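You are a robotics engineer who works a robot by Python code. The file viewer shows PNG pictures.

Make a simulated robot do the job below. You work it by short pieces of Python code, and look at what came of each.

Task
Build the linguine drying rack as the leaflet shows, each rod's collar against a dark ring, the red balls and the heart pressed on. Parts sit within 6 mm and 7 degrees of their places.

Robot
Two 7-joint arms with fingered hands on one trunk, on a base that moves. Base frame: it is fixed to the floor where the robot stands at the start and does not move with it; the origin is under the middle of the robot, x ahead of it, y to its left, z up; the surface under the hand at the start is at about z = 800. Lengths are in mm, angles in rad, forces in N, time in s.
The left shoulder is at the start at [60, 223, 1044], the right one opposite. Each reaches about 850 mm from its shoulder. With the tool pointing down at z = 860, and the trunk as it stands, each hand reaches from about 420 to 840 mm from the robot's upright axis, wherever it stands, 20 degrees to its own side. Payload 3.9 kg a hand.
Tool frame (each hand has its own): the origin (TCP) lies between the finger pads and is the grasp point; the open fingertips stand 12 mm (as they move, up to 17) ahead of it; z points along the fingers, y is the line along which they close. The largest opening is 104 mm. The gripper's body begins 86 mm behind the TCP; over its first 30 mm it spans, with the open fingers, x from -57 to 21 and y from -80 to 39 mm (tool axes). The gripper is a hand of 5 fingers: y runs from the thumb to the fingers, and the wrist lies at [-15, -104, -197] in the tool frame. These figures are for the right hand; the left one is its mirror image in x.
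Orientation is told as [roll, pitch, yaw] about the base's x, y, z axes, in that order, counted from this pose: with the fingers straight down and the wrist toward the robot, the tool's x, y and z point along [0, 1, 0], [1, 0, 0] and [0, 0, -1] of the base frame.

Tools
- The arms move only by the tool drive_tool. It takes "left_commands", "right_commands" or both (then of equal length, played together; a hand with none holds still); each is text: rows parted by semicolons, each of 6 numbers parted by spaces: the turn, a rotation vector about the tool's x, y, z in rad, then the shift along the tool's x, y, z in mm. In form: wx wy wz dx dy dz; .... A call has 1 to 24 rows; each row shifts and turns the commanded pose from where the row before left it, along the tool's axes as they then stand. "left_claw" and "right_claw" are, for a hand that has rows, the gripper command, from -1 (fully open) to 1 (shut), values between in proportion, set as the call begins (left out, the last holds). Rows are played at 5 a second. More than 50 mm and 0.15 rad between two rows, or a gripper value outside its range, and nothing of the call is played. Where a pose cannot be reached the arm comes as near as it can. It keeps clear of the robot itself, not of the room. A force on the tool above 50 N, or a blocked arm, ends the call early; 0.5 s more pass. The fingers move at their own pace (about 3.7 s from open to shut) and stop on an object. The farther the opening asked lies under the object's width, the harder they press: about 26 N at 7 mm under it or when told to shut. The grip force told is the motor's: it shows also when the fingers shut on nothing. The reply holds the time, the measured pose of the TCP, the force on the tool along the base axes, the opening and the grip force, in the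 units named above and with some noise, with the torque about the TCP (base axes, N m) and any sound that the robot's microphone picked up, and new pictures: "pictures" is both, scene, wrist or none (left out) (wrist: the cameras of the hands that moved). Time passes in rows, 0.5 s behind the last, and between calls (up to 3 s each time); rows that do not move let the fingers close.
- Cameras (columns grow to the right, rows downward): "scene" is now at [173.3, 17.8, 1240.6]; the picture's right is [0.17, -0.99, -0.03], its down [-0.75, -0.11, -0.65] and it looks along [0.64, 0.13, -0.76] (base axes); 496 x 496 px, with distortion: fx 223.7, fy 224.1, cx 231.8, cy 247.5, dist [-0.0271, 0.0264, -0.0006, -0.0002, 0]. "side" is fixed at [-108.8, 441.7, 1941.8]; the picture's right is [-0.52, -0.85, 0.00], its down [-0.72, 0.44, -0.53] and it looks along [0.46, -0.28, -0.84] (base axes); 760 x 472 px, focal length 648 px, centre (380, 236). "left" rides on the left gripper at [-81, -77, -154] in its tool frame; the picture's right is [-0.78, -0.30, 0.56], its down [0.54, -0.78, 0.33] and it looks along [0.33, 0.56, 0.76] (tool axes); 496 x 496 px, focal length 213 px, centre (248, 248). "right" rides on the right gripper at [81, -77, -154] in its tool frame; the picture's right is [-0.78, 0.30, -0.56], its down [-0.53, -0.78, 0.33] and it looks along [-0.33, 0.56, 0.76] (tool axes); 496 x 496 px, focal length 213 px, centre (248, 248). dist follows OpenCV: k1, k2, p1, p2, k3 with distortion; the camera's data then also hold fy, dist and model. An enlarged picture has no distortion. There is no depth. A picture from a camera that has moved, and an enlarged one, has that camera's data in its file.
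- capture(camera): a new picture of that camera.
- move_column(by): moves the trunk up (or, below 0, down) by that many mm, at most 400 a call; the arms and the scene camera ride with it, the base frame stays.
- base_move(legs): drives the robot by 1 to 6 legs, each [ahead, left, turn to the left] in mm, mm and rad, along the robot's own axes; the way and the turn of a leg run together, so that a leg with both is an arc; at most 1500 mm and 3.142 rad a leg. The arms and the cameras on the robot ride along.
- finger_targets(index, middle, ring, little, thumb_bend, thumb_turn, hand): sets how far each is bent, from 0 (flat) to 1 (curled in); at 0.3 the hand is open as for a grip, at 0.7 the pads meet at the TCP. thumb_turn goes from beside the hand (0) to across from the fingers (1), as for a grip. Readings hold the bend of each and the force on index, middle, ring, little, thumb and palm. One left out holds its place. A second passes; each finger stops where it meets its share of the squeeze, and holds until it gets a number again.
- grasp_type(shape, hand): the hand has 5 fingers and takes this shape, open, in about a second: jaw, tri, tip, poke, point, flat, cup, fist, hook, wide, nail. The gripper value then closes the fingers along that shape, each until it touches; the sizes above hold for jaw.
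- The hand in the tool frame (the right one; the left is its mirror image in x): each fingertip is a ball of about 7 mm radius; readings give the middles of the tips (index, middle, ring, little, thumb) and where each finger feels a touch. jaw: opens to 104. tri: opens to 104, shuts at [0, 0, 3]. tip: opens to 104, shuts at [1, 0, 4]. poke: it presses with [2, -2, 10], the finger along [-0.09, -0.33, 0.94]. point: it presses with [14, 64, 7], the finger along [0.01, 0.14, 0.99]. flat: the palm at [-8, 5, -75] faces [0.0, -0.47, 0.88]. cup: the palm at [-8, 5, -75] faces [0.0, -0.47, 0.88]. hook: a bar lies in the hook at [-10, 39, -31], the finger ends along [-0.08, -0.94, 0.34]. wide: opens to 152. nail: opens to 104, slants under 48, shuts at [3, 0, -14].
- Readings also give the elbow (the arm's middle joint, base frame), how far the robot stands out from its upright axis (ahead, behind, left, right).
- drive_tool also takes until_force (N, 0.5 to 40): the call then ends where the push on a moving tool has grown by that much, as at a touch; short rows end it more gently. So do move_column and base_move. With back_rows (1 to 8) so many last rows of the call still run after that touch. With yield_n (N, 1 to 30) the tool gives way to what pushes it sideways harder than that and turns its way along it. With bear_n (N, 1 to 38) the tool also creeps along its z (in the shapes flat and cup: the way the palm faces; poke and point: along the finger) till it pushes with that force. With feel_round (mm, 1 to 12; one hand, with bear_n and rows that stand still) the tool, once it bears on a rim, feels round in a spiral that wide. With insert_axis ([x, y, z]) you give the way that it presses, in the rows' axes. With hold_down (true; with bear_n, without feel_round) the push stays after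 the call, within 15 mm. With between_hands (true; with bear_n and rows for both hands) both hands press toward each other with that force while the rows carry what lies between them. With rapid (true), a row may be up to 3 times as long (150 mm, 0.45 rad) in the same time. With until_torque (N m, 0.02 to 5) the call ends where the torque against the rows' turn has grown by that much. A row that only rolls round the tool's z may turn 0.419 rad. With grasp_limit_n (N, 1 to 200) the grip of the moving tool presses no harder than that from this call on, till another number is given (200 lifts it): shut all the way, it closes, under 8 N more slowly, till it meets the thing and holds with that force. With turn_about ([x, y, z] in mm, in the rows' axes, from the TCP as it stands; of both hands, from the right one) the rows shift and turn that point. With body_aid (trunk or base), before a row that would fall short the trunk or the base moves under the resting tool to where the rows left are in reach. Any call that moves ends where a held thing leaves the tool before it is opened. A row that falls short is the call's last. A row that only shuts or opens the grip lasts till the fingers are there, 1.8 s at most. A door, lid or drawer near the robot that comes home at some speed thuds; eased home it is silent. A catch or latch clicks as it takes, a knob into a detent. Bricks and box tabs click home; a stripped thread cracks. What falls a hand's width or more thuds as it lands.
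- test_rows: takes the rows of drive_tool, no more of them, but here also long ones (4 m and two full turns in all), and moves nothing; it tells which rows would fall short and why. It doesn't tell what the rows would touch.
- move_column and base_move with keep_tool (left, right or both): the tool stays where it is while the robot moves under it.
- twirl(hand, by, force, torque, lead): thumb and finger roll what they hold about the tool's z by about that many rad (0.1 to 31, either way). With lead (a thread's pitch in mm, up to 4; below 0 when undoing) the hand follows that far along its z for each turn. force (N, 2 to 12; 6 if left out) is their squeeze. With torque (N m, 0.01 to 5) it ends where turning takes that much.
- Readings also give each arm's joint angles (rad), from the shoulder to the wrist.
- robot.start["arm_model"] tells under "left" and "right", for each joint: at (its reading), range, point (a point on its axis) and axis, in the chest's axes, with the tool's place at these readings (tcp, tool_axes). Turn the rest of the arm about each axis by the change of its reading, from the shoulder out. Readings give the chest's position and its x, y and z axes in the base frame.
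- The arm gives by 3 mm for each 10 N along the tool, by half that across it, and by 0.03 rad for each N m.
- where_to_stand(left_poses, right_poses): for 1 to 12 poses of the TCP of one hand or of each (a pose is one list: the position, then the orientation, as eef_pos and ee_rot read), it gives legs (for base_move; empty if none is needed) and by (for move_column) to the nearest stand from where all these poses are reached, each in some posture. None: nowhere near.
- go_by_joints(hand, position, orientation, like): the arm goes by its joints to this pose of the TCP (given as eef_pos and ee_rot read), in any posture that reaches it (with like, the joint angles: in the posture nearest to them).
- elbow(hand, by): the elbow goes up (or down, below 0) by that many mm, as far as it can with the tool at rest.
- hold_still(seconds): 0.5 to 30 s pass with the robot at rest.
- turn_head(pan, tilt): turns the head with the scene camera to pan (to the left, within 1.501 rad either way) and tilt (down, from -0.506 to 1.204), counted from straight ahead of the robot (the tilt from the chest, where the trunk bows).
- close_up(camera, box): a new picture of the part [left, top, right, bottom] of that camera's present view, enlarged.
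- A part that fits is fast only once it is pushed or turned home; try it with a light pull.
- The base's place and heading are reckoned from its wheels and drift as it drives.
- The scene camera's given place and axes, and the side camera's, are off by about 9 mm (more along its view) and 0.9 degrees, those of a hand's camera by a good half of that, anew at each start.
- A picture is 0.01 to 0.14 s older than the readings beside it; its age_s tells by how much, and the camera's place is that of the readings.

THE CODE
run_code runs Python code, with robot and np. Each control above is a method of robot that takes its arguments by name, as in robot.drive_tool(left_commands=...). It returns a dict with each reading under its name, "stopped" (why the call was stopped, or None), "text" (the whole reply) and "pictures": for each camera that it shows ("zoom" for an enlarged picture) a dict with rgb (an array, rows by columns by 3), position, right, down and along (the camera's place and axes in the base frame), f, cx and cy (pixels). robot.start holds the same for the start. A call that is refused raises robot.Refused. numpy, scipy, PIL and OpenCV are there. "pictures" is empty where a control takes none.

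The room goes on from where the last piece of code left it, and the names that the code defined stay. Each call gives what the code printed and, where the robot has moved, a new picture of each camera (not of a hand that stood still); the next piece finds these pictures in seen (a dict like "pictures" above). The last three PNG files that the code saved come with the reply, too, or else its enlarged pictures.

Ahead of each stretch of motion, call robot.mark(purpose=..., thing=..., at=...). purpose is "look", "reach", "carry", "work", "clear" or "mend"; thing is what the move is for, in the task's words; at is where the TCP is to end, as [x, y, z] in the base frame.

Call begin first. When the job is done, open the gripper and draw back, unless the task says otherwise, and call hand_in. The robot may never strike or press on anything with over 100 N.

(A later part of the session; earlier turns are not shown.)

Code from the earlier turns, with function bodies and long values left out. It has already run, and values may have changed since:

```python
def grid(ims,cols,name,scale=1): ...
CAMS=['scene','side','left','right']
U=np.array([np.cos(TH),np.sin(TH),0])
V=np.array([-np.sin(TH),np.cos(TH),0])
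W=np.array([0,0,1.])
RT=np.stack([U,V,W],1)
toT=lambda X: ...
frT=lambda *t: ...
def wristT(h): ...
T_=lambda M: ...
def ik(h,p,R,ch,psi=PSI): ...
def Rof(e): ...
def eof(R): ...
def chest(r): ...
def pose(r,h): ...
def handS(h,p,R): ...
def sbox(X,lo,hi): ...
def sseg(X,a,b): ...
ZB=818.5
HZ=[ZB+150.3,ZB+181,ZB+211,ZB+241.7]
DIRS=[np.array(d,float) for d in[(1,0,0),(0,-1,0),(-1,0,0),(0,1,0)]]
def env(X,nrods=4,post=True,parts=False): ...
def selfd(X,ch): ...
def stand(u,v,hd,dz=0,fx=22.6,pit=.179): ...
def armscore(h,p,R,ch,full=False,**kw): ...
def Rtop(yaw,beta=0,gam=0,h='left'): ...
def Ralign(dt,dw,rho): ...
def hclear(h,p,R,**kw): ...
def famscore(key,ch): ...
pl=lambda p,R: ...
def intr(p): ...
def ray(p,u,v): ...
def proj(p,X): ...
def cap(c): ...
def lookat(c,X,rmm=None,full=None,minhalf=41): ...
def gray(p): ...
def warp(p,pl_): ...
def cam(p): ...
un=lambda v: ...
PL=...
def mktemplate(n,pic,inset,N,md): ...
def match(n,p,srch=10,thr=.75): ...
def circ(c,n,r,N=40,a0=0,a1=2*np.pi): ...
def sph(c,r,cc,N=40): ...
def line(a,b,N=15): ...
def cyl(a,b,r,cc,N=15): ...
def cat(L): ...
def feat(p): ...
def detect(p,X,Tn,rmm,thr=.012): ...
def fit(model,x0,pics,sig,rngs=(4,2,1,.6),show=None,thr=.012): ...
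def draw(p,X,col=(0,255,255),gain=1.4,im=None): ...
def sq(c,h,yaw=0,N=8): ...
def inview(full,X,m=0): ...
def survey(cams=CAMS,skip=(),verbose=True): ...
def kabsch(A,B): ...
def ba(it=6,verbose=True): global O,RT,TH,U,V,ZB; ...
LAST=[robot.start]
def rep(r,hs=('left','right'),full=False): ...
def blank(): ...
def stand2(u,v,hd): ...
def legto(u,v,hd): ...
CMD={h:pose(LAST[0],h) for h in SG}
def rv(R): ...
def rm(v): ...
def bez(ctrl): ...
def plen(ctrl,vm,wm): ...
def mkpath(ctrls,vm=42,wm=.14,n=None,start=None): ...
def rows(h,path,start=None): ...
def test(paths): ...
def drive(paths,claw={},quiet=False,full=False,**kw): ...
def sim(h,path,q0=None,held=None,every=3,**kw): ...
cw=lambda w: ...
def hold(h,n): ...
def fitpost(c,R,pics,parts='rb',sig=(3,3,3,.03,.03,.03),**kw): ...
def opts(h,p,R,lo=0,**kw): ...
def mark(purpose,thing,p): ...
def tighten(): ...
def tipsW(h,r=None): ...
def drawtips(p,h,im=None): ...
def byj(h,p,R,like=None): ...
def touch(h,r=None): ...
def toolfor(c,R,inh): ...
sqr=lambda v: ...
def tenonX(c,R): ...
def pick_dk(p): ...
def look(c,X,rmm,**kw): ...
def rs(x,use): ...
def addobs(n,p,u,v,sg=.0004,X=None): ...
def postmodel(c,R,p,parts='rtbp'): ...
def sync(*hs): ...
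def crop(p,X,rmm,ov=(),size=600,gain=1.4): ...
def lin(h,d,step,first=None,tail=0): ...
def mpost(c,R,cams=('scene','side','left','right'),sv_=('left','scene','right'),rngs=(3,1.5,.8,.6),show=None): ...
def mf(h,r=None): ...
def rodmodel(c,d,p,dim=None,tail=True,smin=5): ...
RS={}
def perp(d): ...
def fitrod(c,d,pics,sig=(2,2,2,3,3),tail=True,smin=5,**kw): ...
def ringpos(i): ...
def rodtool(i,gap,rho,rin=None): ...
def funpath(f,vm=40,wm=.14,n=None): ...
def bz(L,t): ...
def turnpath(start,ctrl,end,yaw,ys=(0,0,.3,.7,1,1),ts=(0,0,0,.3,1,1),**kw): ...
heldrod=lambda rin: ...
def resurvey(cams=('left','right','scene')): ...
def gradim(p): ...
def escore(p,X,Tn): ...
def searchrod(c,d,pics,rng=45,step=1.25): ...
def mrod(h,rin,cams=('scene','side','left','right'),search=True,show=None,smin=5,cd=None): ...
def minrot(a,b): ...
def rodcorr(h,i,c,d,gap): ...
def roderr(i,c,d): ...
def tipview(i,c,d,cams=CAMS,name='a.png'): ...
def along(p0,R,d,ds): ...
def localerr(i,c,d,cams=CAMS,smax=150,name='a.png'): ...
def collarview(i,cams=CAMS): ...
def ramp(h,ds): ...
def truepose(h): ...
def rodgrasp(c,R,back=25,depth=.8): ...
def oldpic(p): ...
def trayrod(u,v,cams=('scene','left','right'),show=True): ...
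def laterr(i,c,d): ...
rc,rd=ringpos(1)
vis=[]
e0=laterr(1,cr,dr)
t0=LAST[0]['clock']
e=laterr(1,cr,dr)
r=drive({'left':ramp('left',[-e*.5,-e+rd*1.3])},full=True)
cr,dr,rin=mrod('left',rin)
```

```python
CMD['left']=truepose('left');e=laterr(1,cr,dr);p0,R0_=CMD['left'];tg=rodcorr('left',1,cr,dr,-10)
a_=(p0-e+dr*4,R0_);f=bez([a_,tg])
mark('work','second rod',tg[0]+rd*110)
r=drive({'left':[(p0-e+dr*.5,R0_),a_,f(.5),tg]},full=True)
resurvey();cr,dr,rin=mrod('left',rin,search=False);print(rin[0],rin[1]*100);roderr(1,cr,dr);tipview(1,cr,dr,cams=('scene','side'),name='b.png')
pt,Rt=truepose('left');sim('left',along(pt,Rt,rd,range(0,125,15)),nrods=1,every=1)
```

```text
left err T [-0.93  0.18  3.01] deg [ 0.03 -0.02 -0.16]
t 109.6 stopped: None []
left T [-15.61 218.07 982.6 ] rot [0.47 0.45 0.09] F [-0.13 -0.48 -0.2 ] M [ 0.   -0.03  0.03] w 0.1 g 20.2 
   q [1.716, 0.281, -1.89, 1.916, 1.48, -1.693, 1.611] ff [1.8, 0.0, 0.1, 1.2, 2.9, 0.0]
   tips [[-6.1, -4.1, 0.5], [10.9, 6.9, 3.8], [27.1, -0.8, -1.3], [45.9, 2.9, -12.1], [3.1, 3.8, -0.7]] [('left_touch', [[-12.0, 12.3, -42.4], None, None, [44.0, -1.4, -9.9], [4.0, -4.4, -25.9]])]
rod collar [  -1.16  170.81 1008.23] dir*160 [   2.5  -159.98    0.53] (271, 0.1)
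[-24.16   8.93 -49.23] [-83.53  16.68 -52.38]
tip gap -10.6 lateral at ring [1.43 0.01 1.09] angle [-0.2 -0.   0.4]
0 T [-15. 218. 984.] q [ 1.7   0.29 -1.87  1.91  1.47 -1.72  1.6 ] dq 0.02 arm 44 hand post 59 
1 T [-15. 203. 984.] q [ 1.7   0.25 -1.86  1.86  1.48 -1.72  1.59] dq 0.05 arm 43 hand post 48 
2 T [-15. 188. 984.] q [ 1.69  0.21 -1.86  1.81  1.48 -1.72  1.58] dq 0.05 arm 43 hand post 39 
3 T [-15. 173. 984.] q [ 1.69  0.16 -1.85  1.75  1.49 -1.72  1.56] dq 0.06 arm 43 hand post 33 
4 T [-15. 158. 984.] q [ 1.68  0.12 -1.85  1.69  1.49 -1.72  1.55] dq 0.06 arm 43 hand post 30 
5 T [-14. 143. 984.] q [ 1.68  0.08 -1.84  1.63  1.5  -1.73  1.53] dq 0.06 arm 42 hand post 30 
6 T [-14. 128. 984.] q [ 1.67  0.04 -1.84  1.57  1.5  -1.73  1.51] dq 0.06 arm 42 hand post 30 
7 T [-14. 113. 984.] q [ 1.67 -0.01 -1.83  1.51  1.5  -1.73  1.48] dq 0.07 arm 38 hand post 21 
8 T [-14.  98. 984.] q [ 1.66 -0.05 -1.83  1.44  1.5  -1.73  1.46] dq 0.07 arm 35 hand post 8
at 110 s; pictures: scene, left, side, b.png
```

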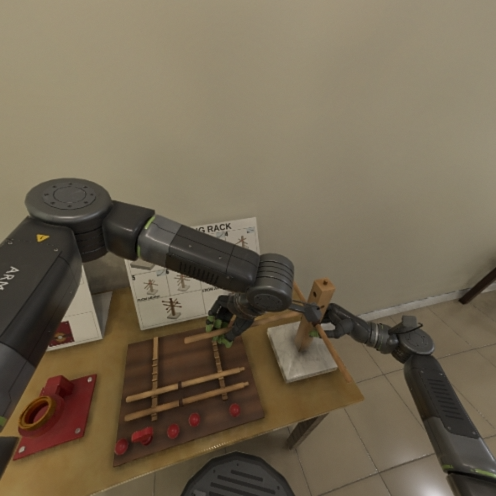

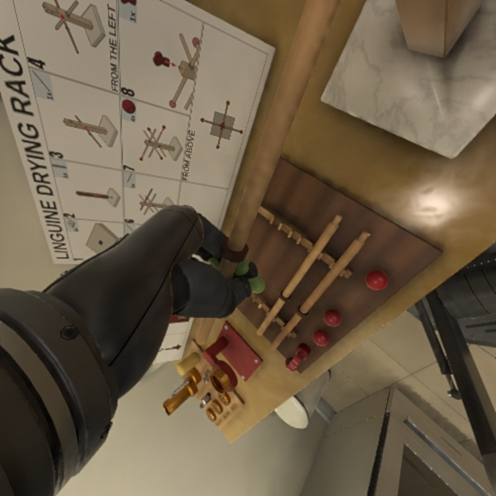

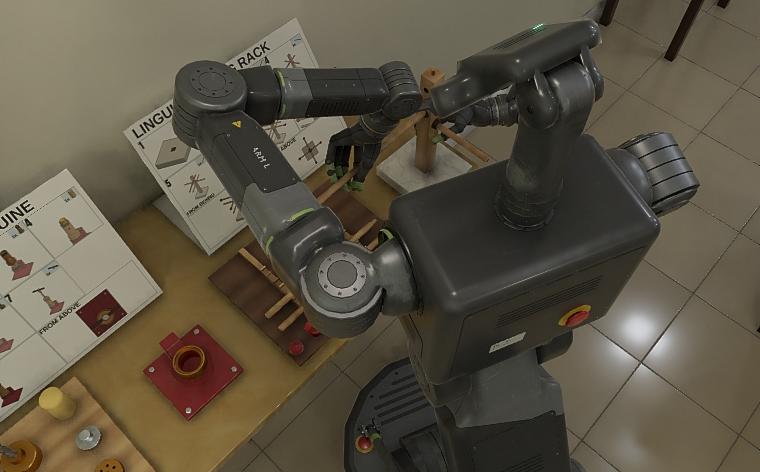

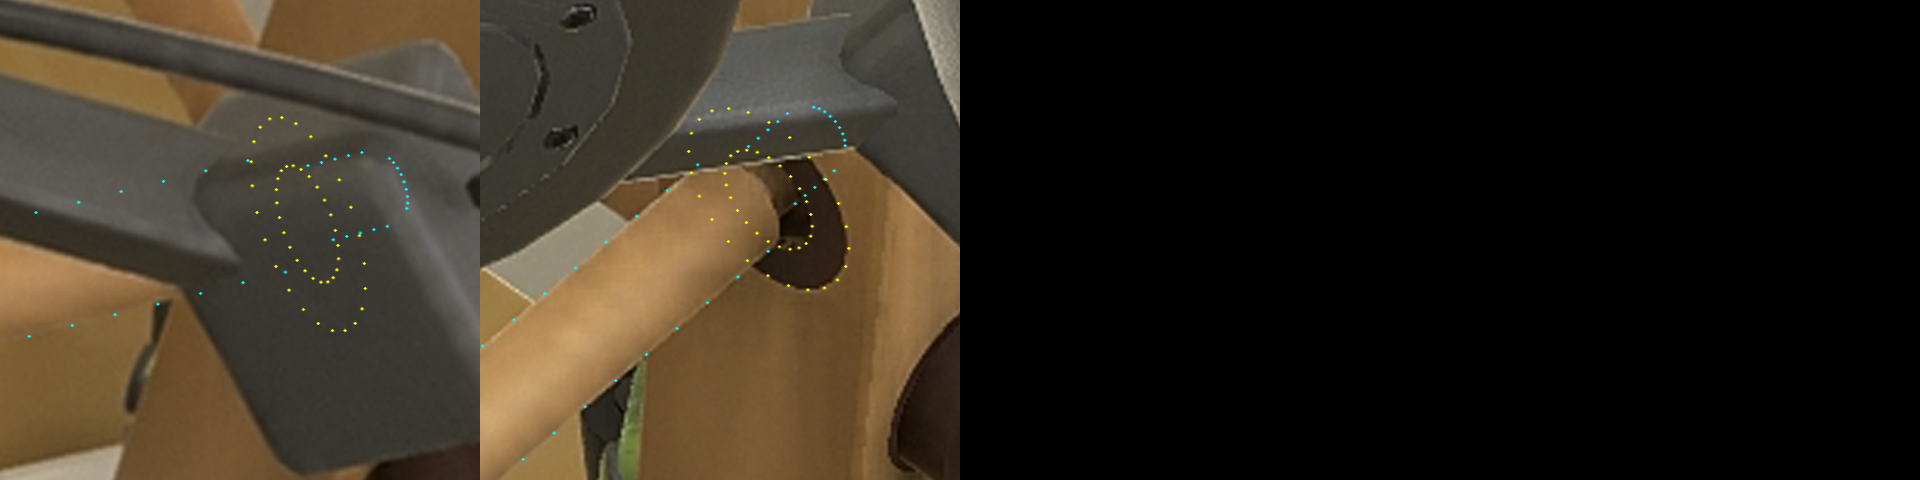

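```python
CMD['left']=truepose('left');e=laterr(1,cr,dr);p0,R0_=CMD['left']
r=drive({'left':along(p0-e*.9,R0_,rd,[0,1,3,5,8])},full=True)
resurvey();vis=[];cr,dr,rin=mrod('left',rin,search=False,show=vis);print(rin[0],rin[1]*100);roderr(1,cr,dr);tipview(1,cr,dr,cams=('scene','side'),name='b.png');grid([sqr(v) for v in vis],4,'a.png')
```

```text
left err T [ 0.3  -1.19 -1.65] deg [-0.1   0.    0.07]
t 111.1 stopped: None []
left T [-16.02 209.2  980.9 ] rot [0.47 0.45 0.09] F [ 0.7  -0.08 -0.2 ] M [-0.01  0.03  0.01] w 0.1 g 20.0 
   q [1.709, 0.257, -1.887, 1.89, 1.482, -1.693, 1.611] ff [1.7, 0.0, 0.1, 1.1, 2.8, 0.0]
   tips [[-6.1, -4.1, 0.5], [10.9, 6.9, 3.8], [27.1, -0.8, -1.3], [45.9, 2.9, -12.1], [3.1, 3.8, -0.7]] [('left_touch', [[-12.2, 11.4, -43.3], None, None, [43.9, -0.8, -10.1], [4.3, -4.0, -26.8]])]
rod collar [  -2.38  162.79 1006.44] dir*160 [   2.87 -159.97    1.46] (268, 0.12)
[-23.85   8.2  -48.56] [-83.21  16.62 -52.91]
tip gap -18.7 lateral at ring [0.39 0.   0.14] angle [-0.54 -0.    0.52]
at 111 s; pictures: scene, left, side, b.png, a.png
```

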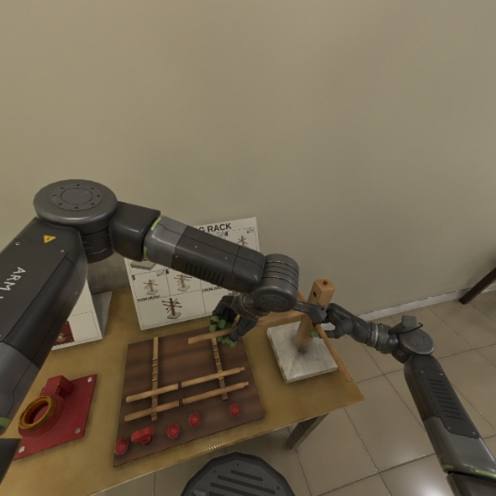

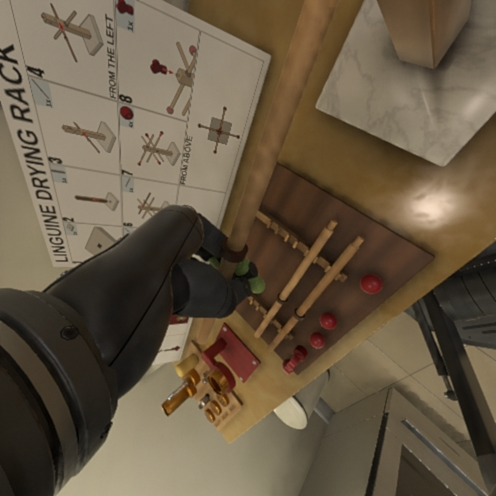

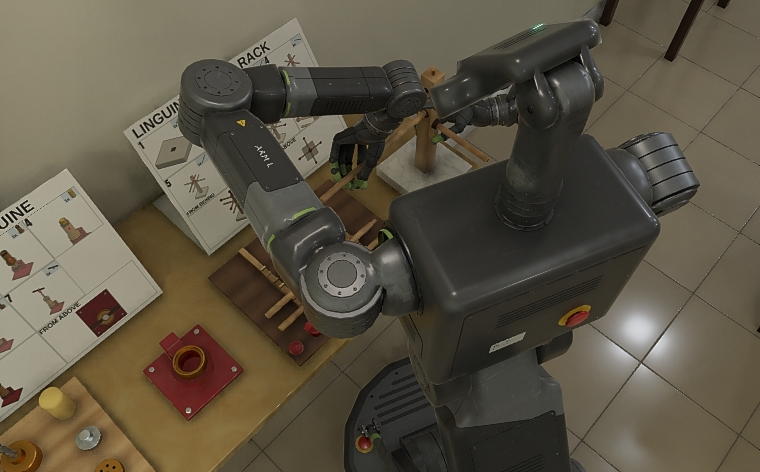

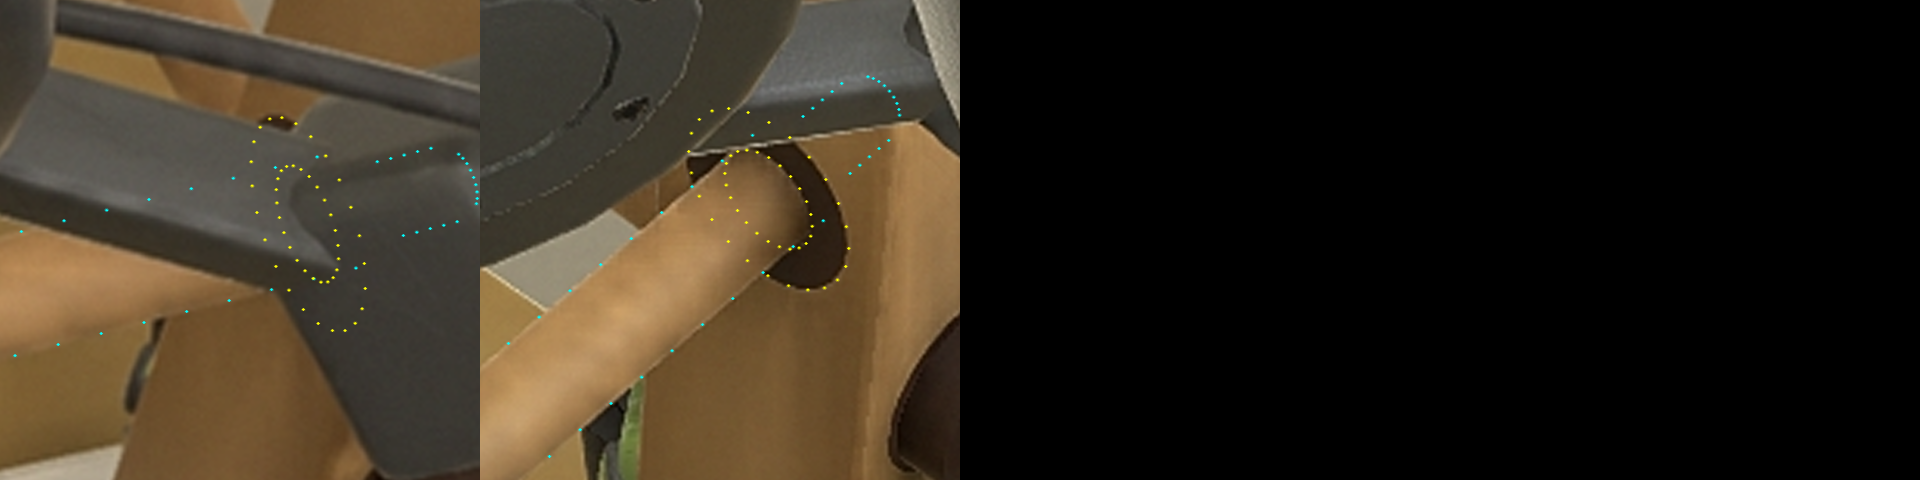

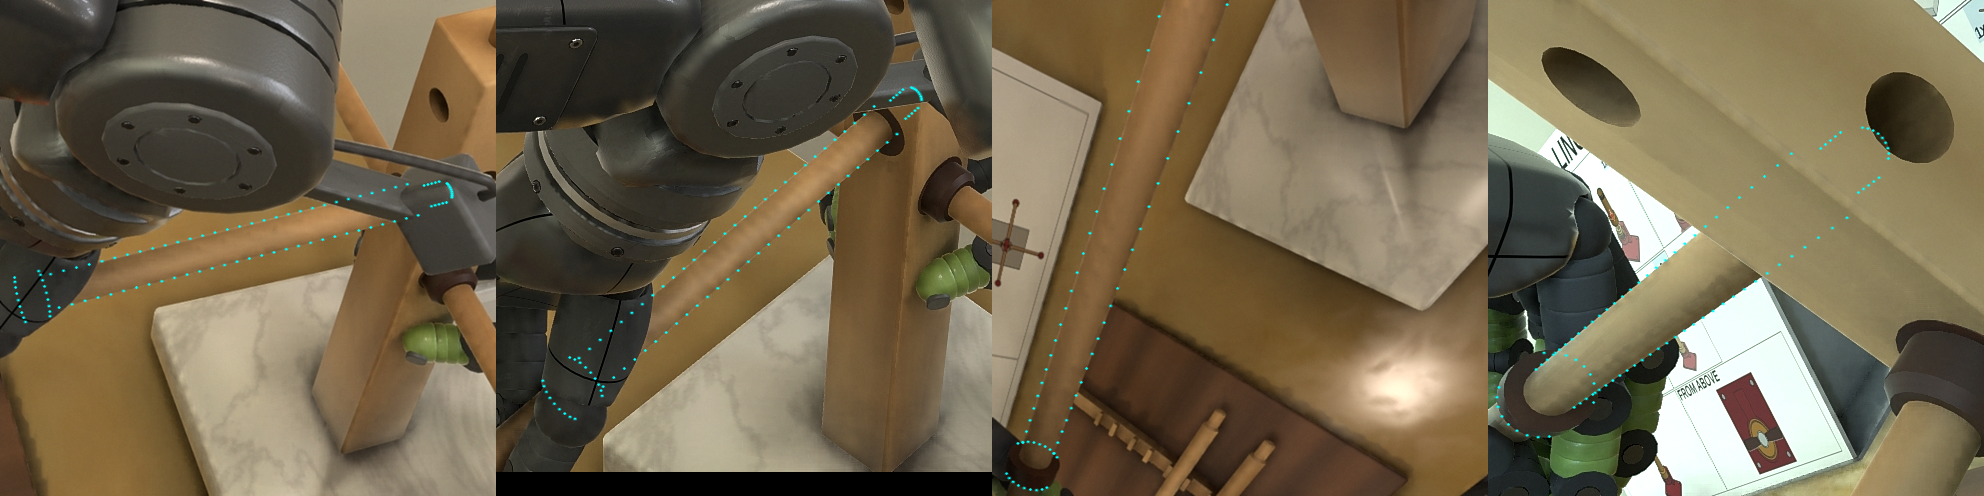

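```python
CMD['left']=truepose('left');p0,R0_=CMD['left'];off=(rc+rd*((cr-rc)@rd))-cr;print(off@RT)
ds=np.arange(5,101,6.8)
r=drive({'left':[(p0+rd*s+off*min(1,s/60),R0_) for s in ds]},until_force=5,full=True);rep(r,['right'])
resurvey()
def holemodel(c,d,p,i):
    X,Tn=rodmodel(c,d,p);return X,Tn
def fitplaced(i,out=0,cams=CAMS,show=None,dvs=(0,),rngs=(4,2,1,.6)):
    rc,rd=ringpos(i);a,b=perp(rd);pc=rc+rd*16.2;best=None
    pics=[look(k,[rc-rd*(135+out),rc+rd*(168-out)],15) for k in cams]
    g=lambda x:(pc+a*x[1]+b*x[2]-un(rd*150+a*x[3]+b*x[4])*(16.2+x[0]),un(rd*150+a*x[3]+b*x[4]))
    G=[]
    for dv in dvs:
        for xa in np.arange(-5,5.1,1.25):
            for xb in np.arange(-6.25,5.1,1.25):
                x=[out+dv,0,-.2,xa,xb];RS.clear();G.append((sum(escore(p,*rodmodel(*g(x),p)).mean() for p in pics),x))
    x0=max(G)[1];RS.clear()
    x=fit(lambda x,p:rodmodel(*g(x),p),x0,pics,[2,.3,.3,2,2],rngs=(2,1,.6),show=show);print('rod',i+1,'out %.1f'%x[0],'centre',x[1:3],'tip off',x[3:],fit.q);return g(x)
vis=[];cr,dr=fitplaced(1,47,show=vis,dvs=(-2,0,2,4,6,8));grid([sqr(v) for v in vis],2,'a.png',1.5)
```

```text
[0.95 0.01 1.25]
left err T [-1.06  0.59  0.02] deg [ 0.1  0.  -0. ]
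t 116.1 stopped: None []
left T [-15.16 110.85 980.9 ] rot [0.48 0.45 0.09] F [-0.69  0.91 -0.3 ] M [ 0.04 -0.04  0.  ] w 0.1 g 19.3 
   q [1.667, -0.017, -1.847, 1.497, 1.511, -1.716, 1.491] ff [1.9, 0.1, 0.1, 1.5, 3.3, 0.0]
   tips [[-6.1, -4.1, 0.5], [10.9, 6.9, 3.8], [27.1, -0.8, -1.3], [45.9, 2.9, -12.1], [3.1, 3.8, -0.7]] [('left_touch', [[-12.2, 12.6, -43.2], None, None, [43.7, -0.7, -9.8], [5.3, -3.2, -26.9]])]
t 116.1 stopped: None []
right T [ -0.75  -1.83 931.8 ] rot [ 1.41 -0.04  0.26] F [-2.9   2.33  1.  ] M [-0.11 -0.2  -0.05] w 22.7 g 25.6 
   q [0.281, 0.353, -0.11, 1.347, 1.826, -1.307, -0.066] ff [11.8, 6.5, 2.8, 3.9, 24.9, 0.0]
rod 2 out 49.0 centre [-0.07  0.38] tip off [1.96 0.07] (414, 0.24)
at 116 s; pictures: scene, left, side, a.png
```

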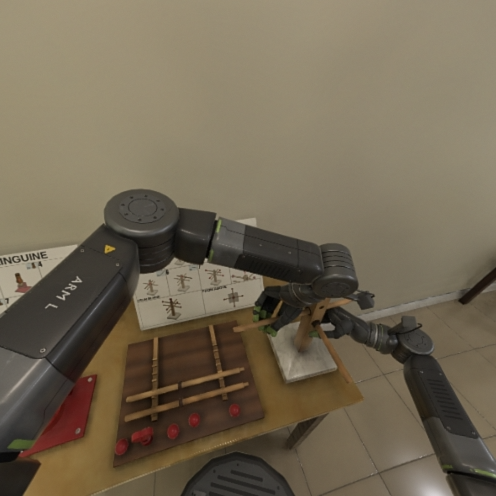

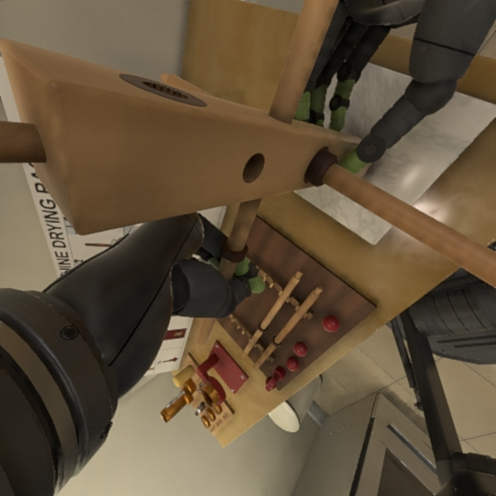

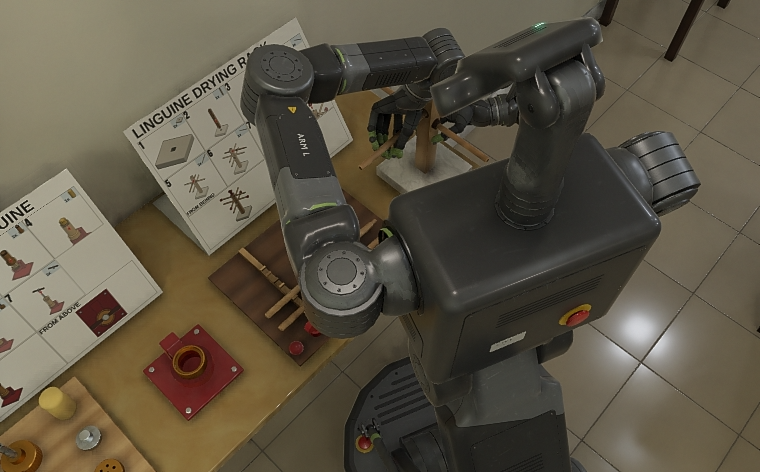

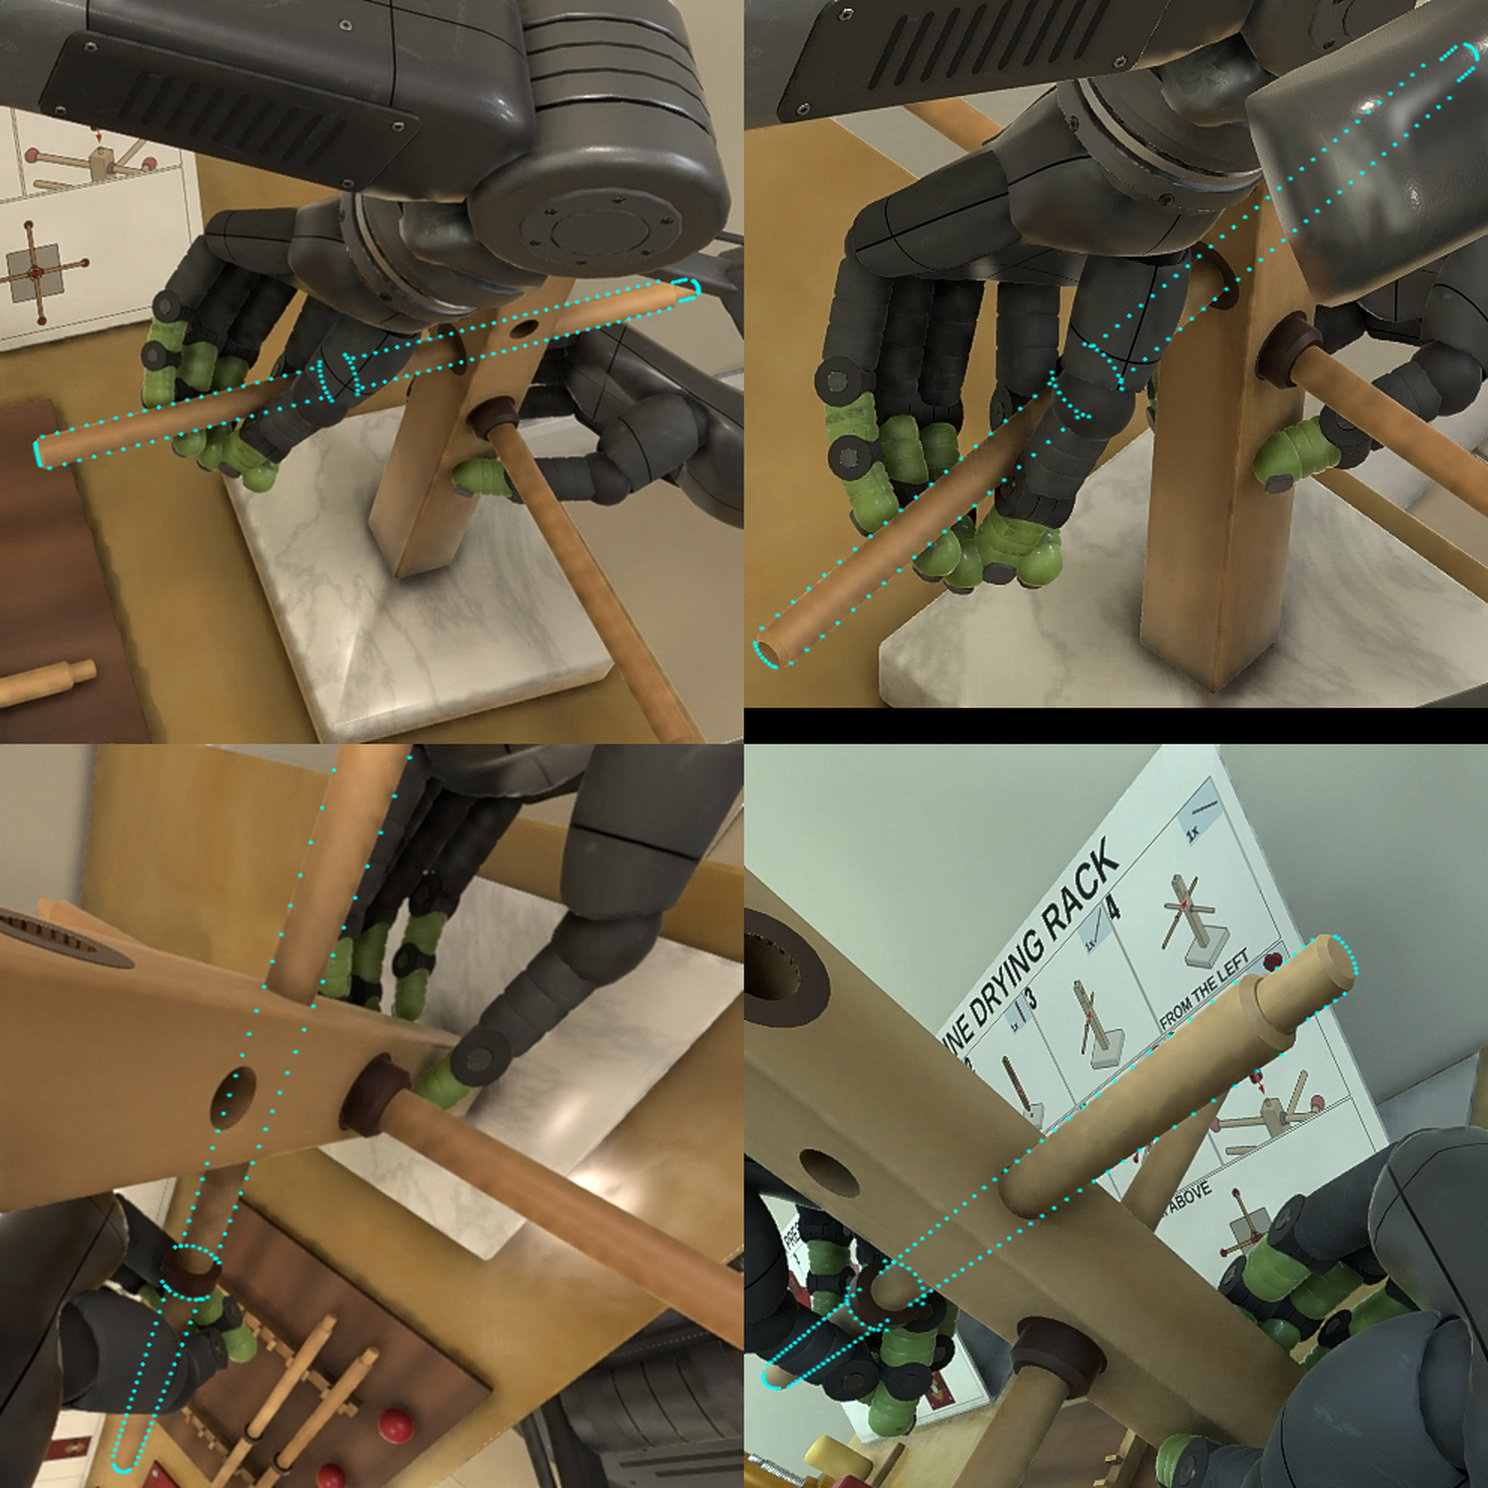

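```python
CMD['left']=truepose('left');p0,R0_=CMD['left'];tail=cr-dr*132.5
Rq=Ralign([-1,0,0],rd,-22);pA=tail-rd*26-Rq@[0,0,-5];pB=tail-rd*20-Rq@[0,27.5,-1]
pa={'left':[(p0,R0_)]*6+mkpath({'left':[(p0-rd*50+W*8,bez([(p0,R0_),(p0,Rq)])(.6)[1]),(pA,Rq)]},vm=22,wm=.1)['left']+[((pA+pB)/2-rd*2,Rq),(pB,Rq)]}
for p,R in pa['left'][6:]:
    X=(np.linspace(cr,tail,30)-p)@R;X=X[(X[:,0]>-20)&(X[:,0]<55)]
    print(toT(p).round(),(X.min(0).round(),X.max(0).round()) if len(X) else 'free')
mark('clear','second rod',pB)
r=drive(pa,{'left':cw(40)},full=True)
resurvey();vis=[];cr,dr=fitplaced(1,49,show=vis,dvs=(-2,0,2,5));tail=cr-dr*132.5
pt,Rt=truepose('left');print('tail in tool',(tail-pt)@Rt)
grid([crop(look(k,tail,40),tail,40,size=480) for k in CAMS],4,'a.png')
```

```text
[-15. 117. 982.] (array([-20.,  -8., -45.]), array([55.,  7., -2.]))
[-15. 132. 984.] (array([-17.,  -5., -37.]), array([53.,  5., -5.]))
[-14. 148. 987.] (array([-19.,  -4., -32.]), array([54.,  5., -6.]))
[-13. 165. 991.] (array([-18.,  -1., -25.]), array([ 35.,   4., -11.]))
[-11. 184. 995.] (array([-17.,   1., -18.]), array([ 15.,   3., -13.]))
[ -9. 204. 999.] (array([-16.,   1., -11.]), array([ -7.,   1., -11.]))
[  -7.  217. 1002.] (array([-20.,   0.,  -7.]), array([-20.,   0.,  -7.]))
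[  -7.  223. 1003.] free
[ -19.  222. 1010.] free
[ -30.  217. 1017.] (array([-20.,  27.,  -1.]), array([-20.,  27.,  -1.]))
left err T [ 1.76 -0.64  0.23] deg [0.04 0.12 0.21]
t 121.9 stopped: None []
left T [ -28.7   216.03 1017.6 ] rot [0.   0.39 0.28] F [-0.1   1.17  1.2 ] M [-0.01 -0.03  0.01] w 38.5 g 0.0 
   q [1.751, 0.557, -1.768, 2.217, 1.4, -1.527, 2.089] ff [0.0, 0.0, 0.0, 0.0, 0.0, 0.1]
   tips [[-6.6, 27.2, 4.2], [11.4, 27.8, 3.4], [26.8, 27.5, 0.5], [42.9, 28.9, -11.9], [0.7, -27.3, 3.3]] []
rod 2 out 49.0 centre [0.09 0.58] tip off [-4.68  4.92] (436, 0.22)
tail in tool [-20.22  37.09   2.39]
at 122 s; pictures: scene, left, side, a.png
```

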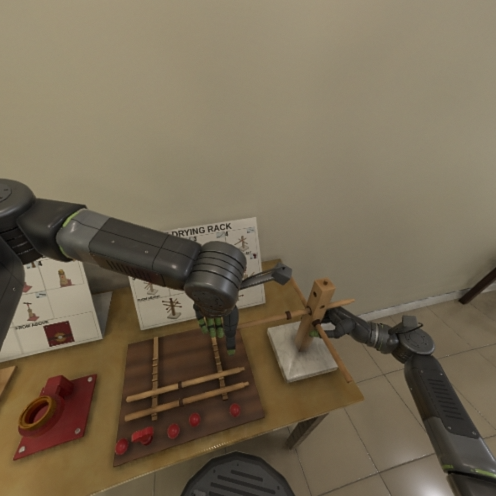

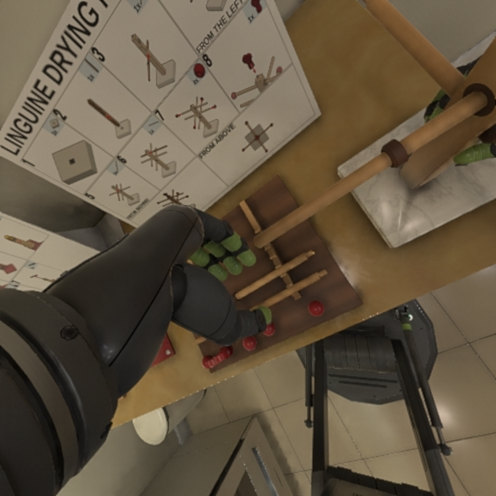

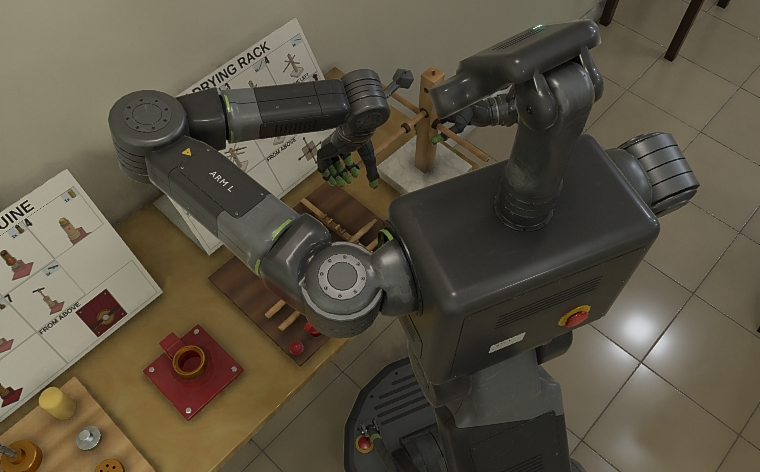

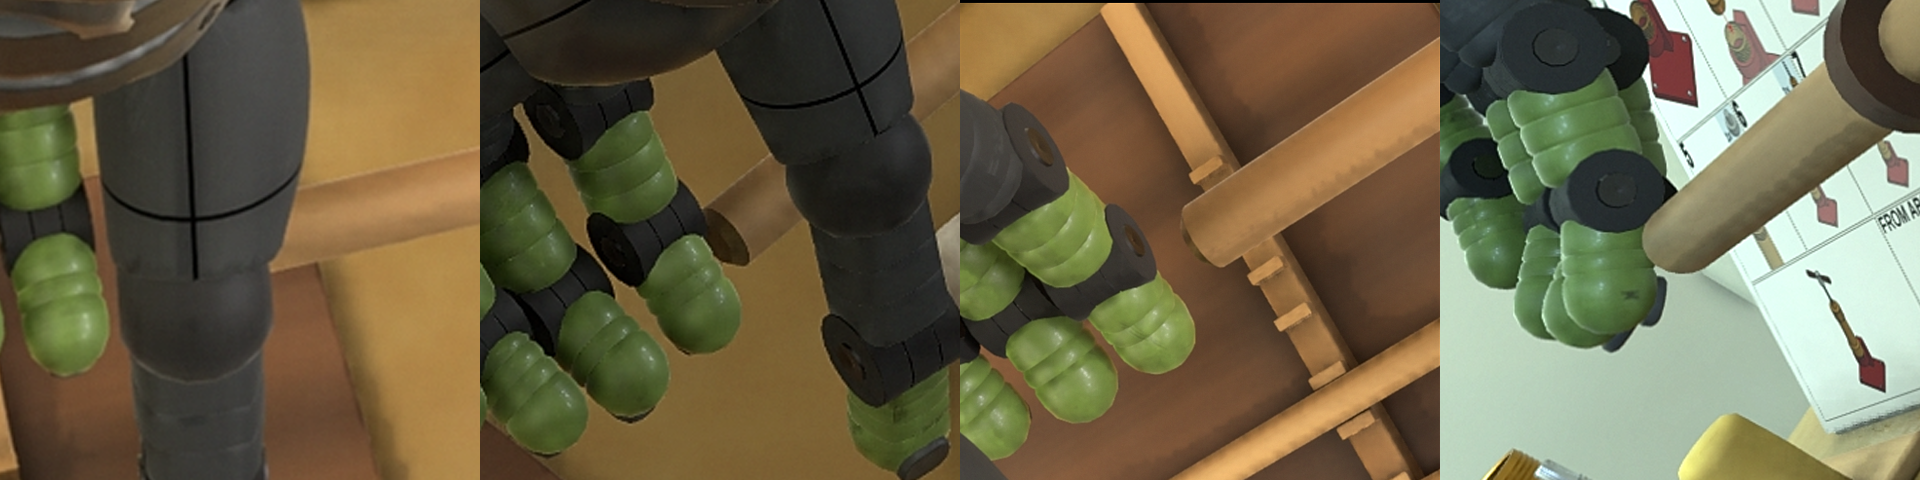

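```python
CMD['left']=truepose('left');pt,Rt=CMD['left'];p0=tail-Rt@[-19,29.5,-2.5]
mark('work','second rod',p0+dr*56)
r=drive({'left':along(p0,Rt,un(dr+rd*.3),[0,5,11,17,23,29,35,41,47,51,54,56,58,60])},until_force=4,full=True)
resurvey();vis=[];cr,dr=fitplaced(1,0,show=vis,dvs=(0,2,4,7,10));collarview(1)
```

```text
left err T [-0.2   5.53 -0.99] deg [ 0.41 -0.    0.31]
t 125.7 stopped: stopped in row 14 (left hand): the force on the tool changed by as much as was asked; the commanded pose now lies on the row's line, as far along as the tool got []
left T [ -25.15  161.02 1011.1 ] rot [0.01 0.39 0.28] F [-0.11  3.45  0.3 ] M [ 0.03 -0.02  0.09] w 39.8 g 0.0 
   q [1.714, 0.386, -1.747, 2.033, 1.405, -1.536, 2.084] ff [3.7, 0.0, 0.0, 0.1, 0.0, 0.0]
   tips [[-6.6, 27.2, 4.2], [11.4, 27.8, 3.4], [26.8, 27.5, 0.5], [42.9, 28.9, -11.9], [0.7, -27.3, 3.3]] [('left_touch', [[-12.1, 30.2, -3.4], None, None, None, None])]
rod 2 out 0.5 centre [0.08 0.51] tip off [-4.61  4.88] (402, 0.15)
at 126 s; pictures: scene, left, side, a.png
```

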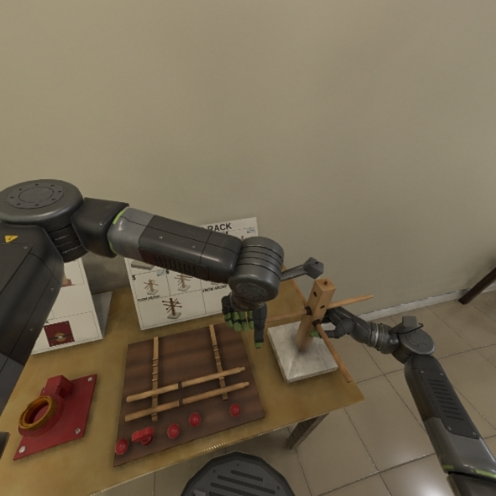

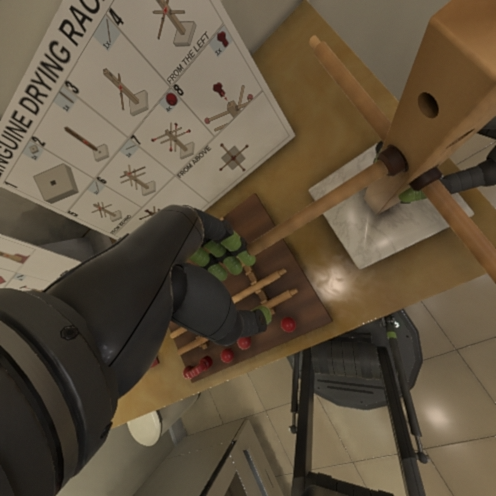

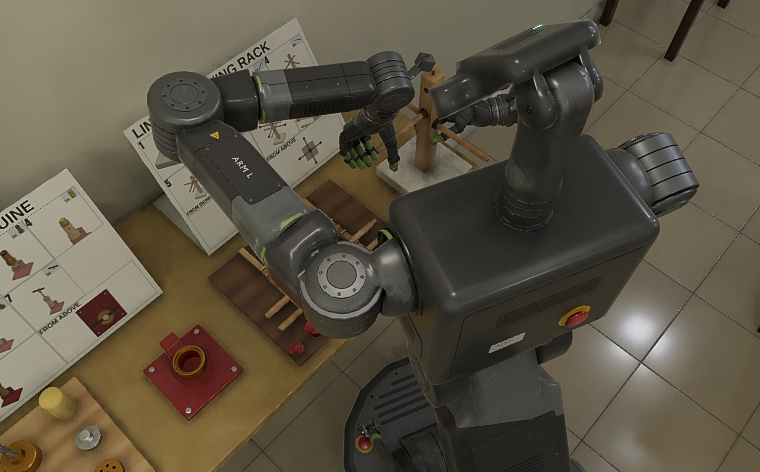

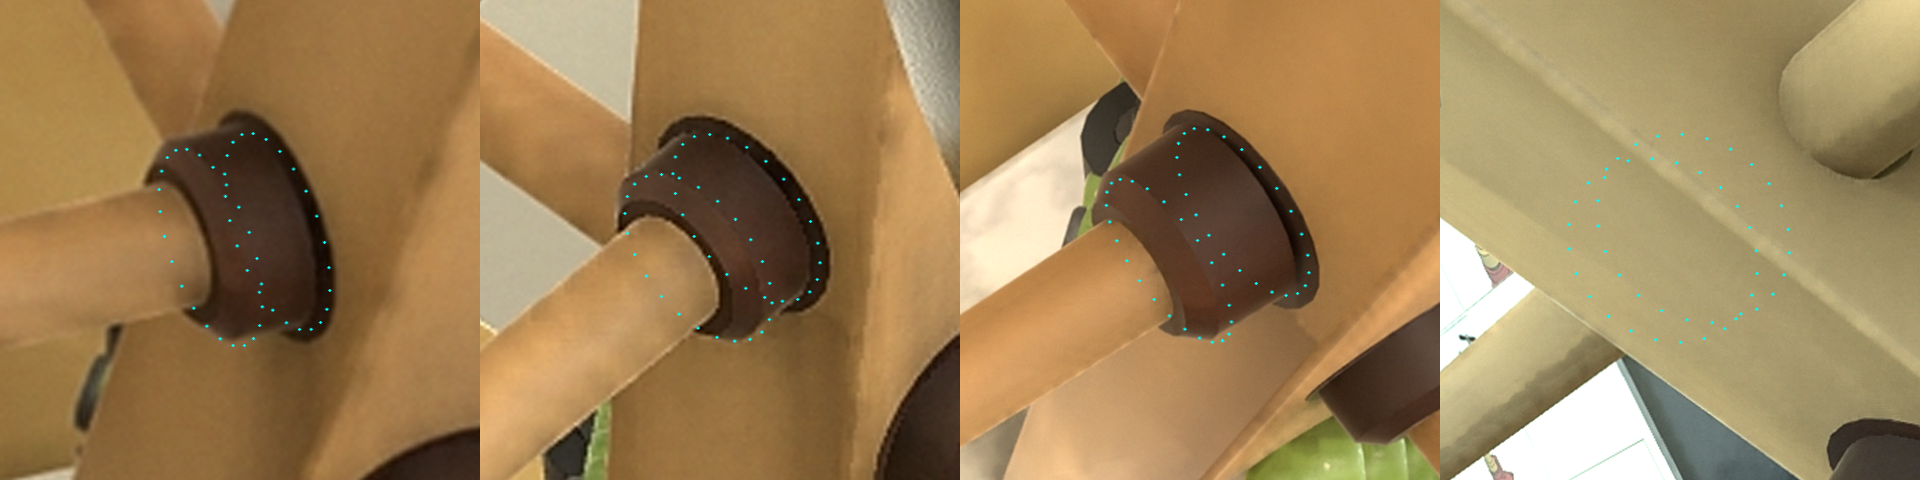

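```python
pl_=PL['L'];LC=[toT(pl_['o']+pl_['a']*x+pl_['b']*y) for x,y in((27,27),(447,27),(447,330),(27,330))];print(np.array(LC))
Lo=LC[2];la=np.arctan2(LC[1][0]-LC[2][0],LC[1][2]-LC[2][2])
def env(X,nrods=4,post=True,parts=False,balls=()):
    T=toT(X);D={}
    D['wall']=388-T[...,0]
    D['table']=sbox(T,[-152,-105,770],[390,1500,808])
    Lq=np.stack([(T[...,0]-Lo[0])*np.cos(la)-(T[...,2]-Lo[2])*np.sin(la),T[...,1],(T[...,0]-Lo[0])*np.sin(la)+(T[...,2]-Lo[2])*np.cos(la)],-1)
    D['leaf']=sbox(Lq,[0,Lo[1]-1,0],[5,1000,304])
    D['press']=np.minimum(sbox(T,[-65,580,790],[60,680,900]),sbox(T,[-130,740,790],[150,1100,920]))
    D['base']=sbox(T,[-75,-75,790],[75,75,ZB])
    if post: D['post']=sbox(T,[-16,-16,790],[16,16,ZB+282])
    for i in range(nrods): D['rod%d'%(i+1)]=sseg(T,DIRS[i]*-145+[0,0,HZ[i]],DIRS[i]*146+[0,0,HZ[i]])-6
    for i in balls: D['ball%d'%(i+1)]=np.linalg.norm(T-(DIRS[i]*149+[0,0,HZ[i]]),axis=-1)-13
    if parts: return D
    return np.min(list(D.values()),0)
Rr=Rtop(0,-4,0,'left');RSET=(np.array([-26.5,1.8,5.3]),un([-.995,.07,.06]))
pg=rodgrasp(frT(-18,340.9,826.6),Rr,26,3.8)
for rho in(0,20,40): print(rho);opts('left',*rodtool(2,14,rho,RSET),lo=30,nrods=2)
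p0,R0_=truepose('left');CMD['left']=(p0,R0_)
pa=mkpath({'left':[(p0-rd*60+U*10,R0_),(pg+W*70+U*40-V*40,Rr),(pg+W*22,Rr)]});sim('left',pa['left'],nrods=2,every=2);test(pa)
```

```text
[[ 328.37  461.79 1067.09]
 [ 329.98   41.8  1065.42]
 [ 178.42   42.25  803.06]
 [ 176.8   462.25  804.72]]
0
out of reach
20
0 0 [ 1.12 -0.12 -0.06  0.75  0.88 -1.38 -1.03] 43 [   3.  319. 1120.]
0 15 [ 1.14 -0.03 -0.3   0.75  1.11 -1.3  -0.98] 56 [  16.  340. 1123.]
0 30 [ 1.18  0.06 -0.55  0.75  1.34 -1.21 -0.94] 68 [  29.  360. 1133.]
0 45 [ 1.23  0.13 -0.8   0.75  1.58 -1.11 -0.93] 68 [  41.  376. 1148.]
0 60 [ 1.31  0.19 -1.05  0.75  1.83 -1.01 -0.94] 68 [  50.  388. 1168.]
0 75 [ 1.39  0.22 -1.32  0.75  2.1  -0.92 -0.99] 68 [  57.  396. 1191.]
0 90 [ 1.49  0.23 -1.58  0.75  2.39 -0.84 -1.07] 68 [  61.  397. 1216.]
1 0 [ 1.12 -0.12 -0.06  0.75 -2.26  1.38  2.11] 43 [   3.  319. 1120.]
1 15 [ 1.14 -0.03 -0.3   0.75 -2.03  1.3   2.16] 56 [  16.  340. 1123.]
1 30 [ 1.18  0.06 -0.55  0.75 -1.8   1.21  2.2 ] 68 [  29.  360. 1133.]
1 45 [ 1.23  0.13 -0.8   0.75 -1.56  1.11  2.21] 68 [  41.  376. 1148.]
1 60 [ 1.31  0.19 -1.05  0.75 -1.31  1.01  2.2 ] 68 [  50.  388. 1168.]
1 75 [ 1.39  0.22 -1.32  0.75 -1.04  0.92  2.15] 68 [  57.  396. 1191.]
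1 90 [ 1.49  0.23 -1.58  0.75 -0.75  0.84  2.07] 68 [  61.  397. 1216.]
1 105 [ 1.58  0.22 -1.85  0.75 -0.43  0.78  1.96] 68 [  61.  393. 1241.]
1 120 [ 1.67  0.18 -2.11  0.75 -0.09  0.76  1.82] 68 [  58.  384. 1264.]
40
0 -15 [ 0.97 -0.16  0.2   0.86  1.02 -1.35 -1.28] 36 [ -22.  321. 1075.]
0 0 [ 0.96 -0.06 -0.04  0.86  1.24 -1.25 -1.23] 45 [  -9.  347. 1072.]
0 15 [ 0.98  0.05 -0.28  0.86  1.47 -1.14 -1.2 ] 45 [   5.  372. 1075.]
0 30 [ 1.02  0.14 -0.52  0.86  1.71 -1.03 -1.21] 45 [  20.  395. 1086.]
0 45 [ 1.08  0.23 -0.78  0.86  1.96 -0.92 -1.24] 45 [  34.  414. 1104.]
0 60 [ 1.17  0.29 -1.04  0.86  2.25 -0.82 -1.32] 45 [  46.  428. 1127.]
0 75 [ 1.27  0.33 -1.31  0.86  2.57 -0.75 -1.44] 44 [  56.  435. 1153.]
0 120 [ 1.58  0.29 -2.13  0.86 -2.63 -0.74 -1.93] 34 [  66.  417. 1237.]
1 -15 [ 0.97 -0.16  0.2   0.86 -2.12  1.35  1.86] 36 [ -22.  321. 1075.]
1 0 [ 0.96 -0.06 -0.04  0.86 -1.9   1.25  1.91] 45 [  -9.  347. 1072.]
1 15 [ 0.98  0.05 -0.28  0.86 -1.67  1.14  1.94] 45 [   5.  372. 1075.]
1 30 [ 1.02  0.14 -0.52  0.86 -1.44  1.03  1.94] 45 [  20.  395. 1086.]
1 45 [ 1.08  0.23 -0.78  0.86 -1.18  0.92  1.9 ] 45 [  34.  414. 1104.]
1 60 [ 1.17  0.29 -1.04  0.86 -0.89  0.82  1.82] 45 [  46.  428. 1127.]
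1 75 [ 1.27  0.33 -1.31  0.86 -0.57  0.75  1.71] 45 [  56.  435. 1153.]
1 90 [ 1.38  0.34 -1.59  0.86 -0.22  0.7   1.55] 45 [  63.  436. 1182.]
1 105 [ 1.48  0.33 -1.86  0.86  0.15  0.7   1.37] 45 [  67.  430. 1210.]
1 120 [ 1.58  0.29 -2.13  0.86  0.51  0.74  1.21] 45 [  66.  417. 1237.]
0 T [ -22.  179. 1008.] q [ 1.71  0.45 -1.76  2.08  1.38 -1.53  2.08] dq 0.06 arm 64 hand rod2 13 
2 T [ -9. 241. 974.] q [ 1.65  0.63 -1.86  2.28  1.12 -1.53  2.14] dq 0.15 arm 34 hand rod2 78 
4 T [ -0. 296. 928.] q [ 1.52  0.78 -1.99  2.42  0.74 -1.56  2.2 ] dq 0.21 arm 14 hand rod2 105 
6 T [ -5. 346. 876.] q [ 1.39  0.89 -2.2   2.46  0.31 -1.55  2.29] dq 0.20 arm 8 hand table 65 
8 T [-18. 367. 852.] q [ 1.25  0.95 -2.21  2.45  0.13 -1.56  2.29] dq 0.05 arm 9 hand table 41 
every row is in reach
left fingertips at the last pose, as now bent (base frame): [[519.0, 245.0, 849.0], [514.0, 261.0, 848.0], [511.0, 277.0, 851.0], [508.0, 294.0, 861.0], [464.0, 237.0, 850.0]]
at 126 s; pictures: scene, side
```

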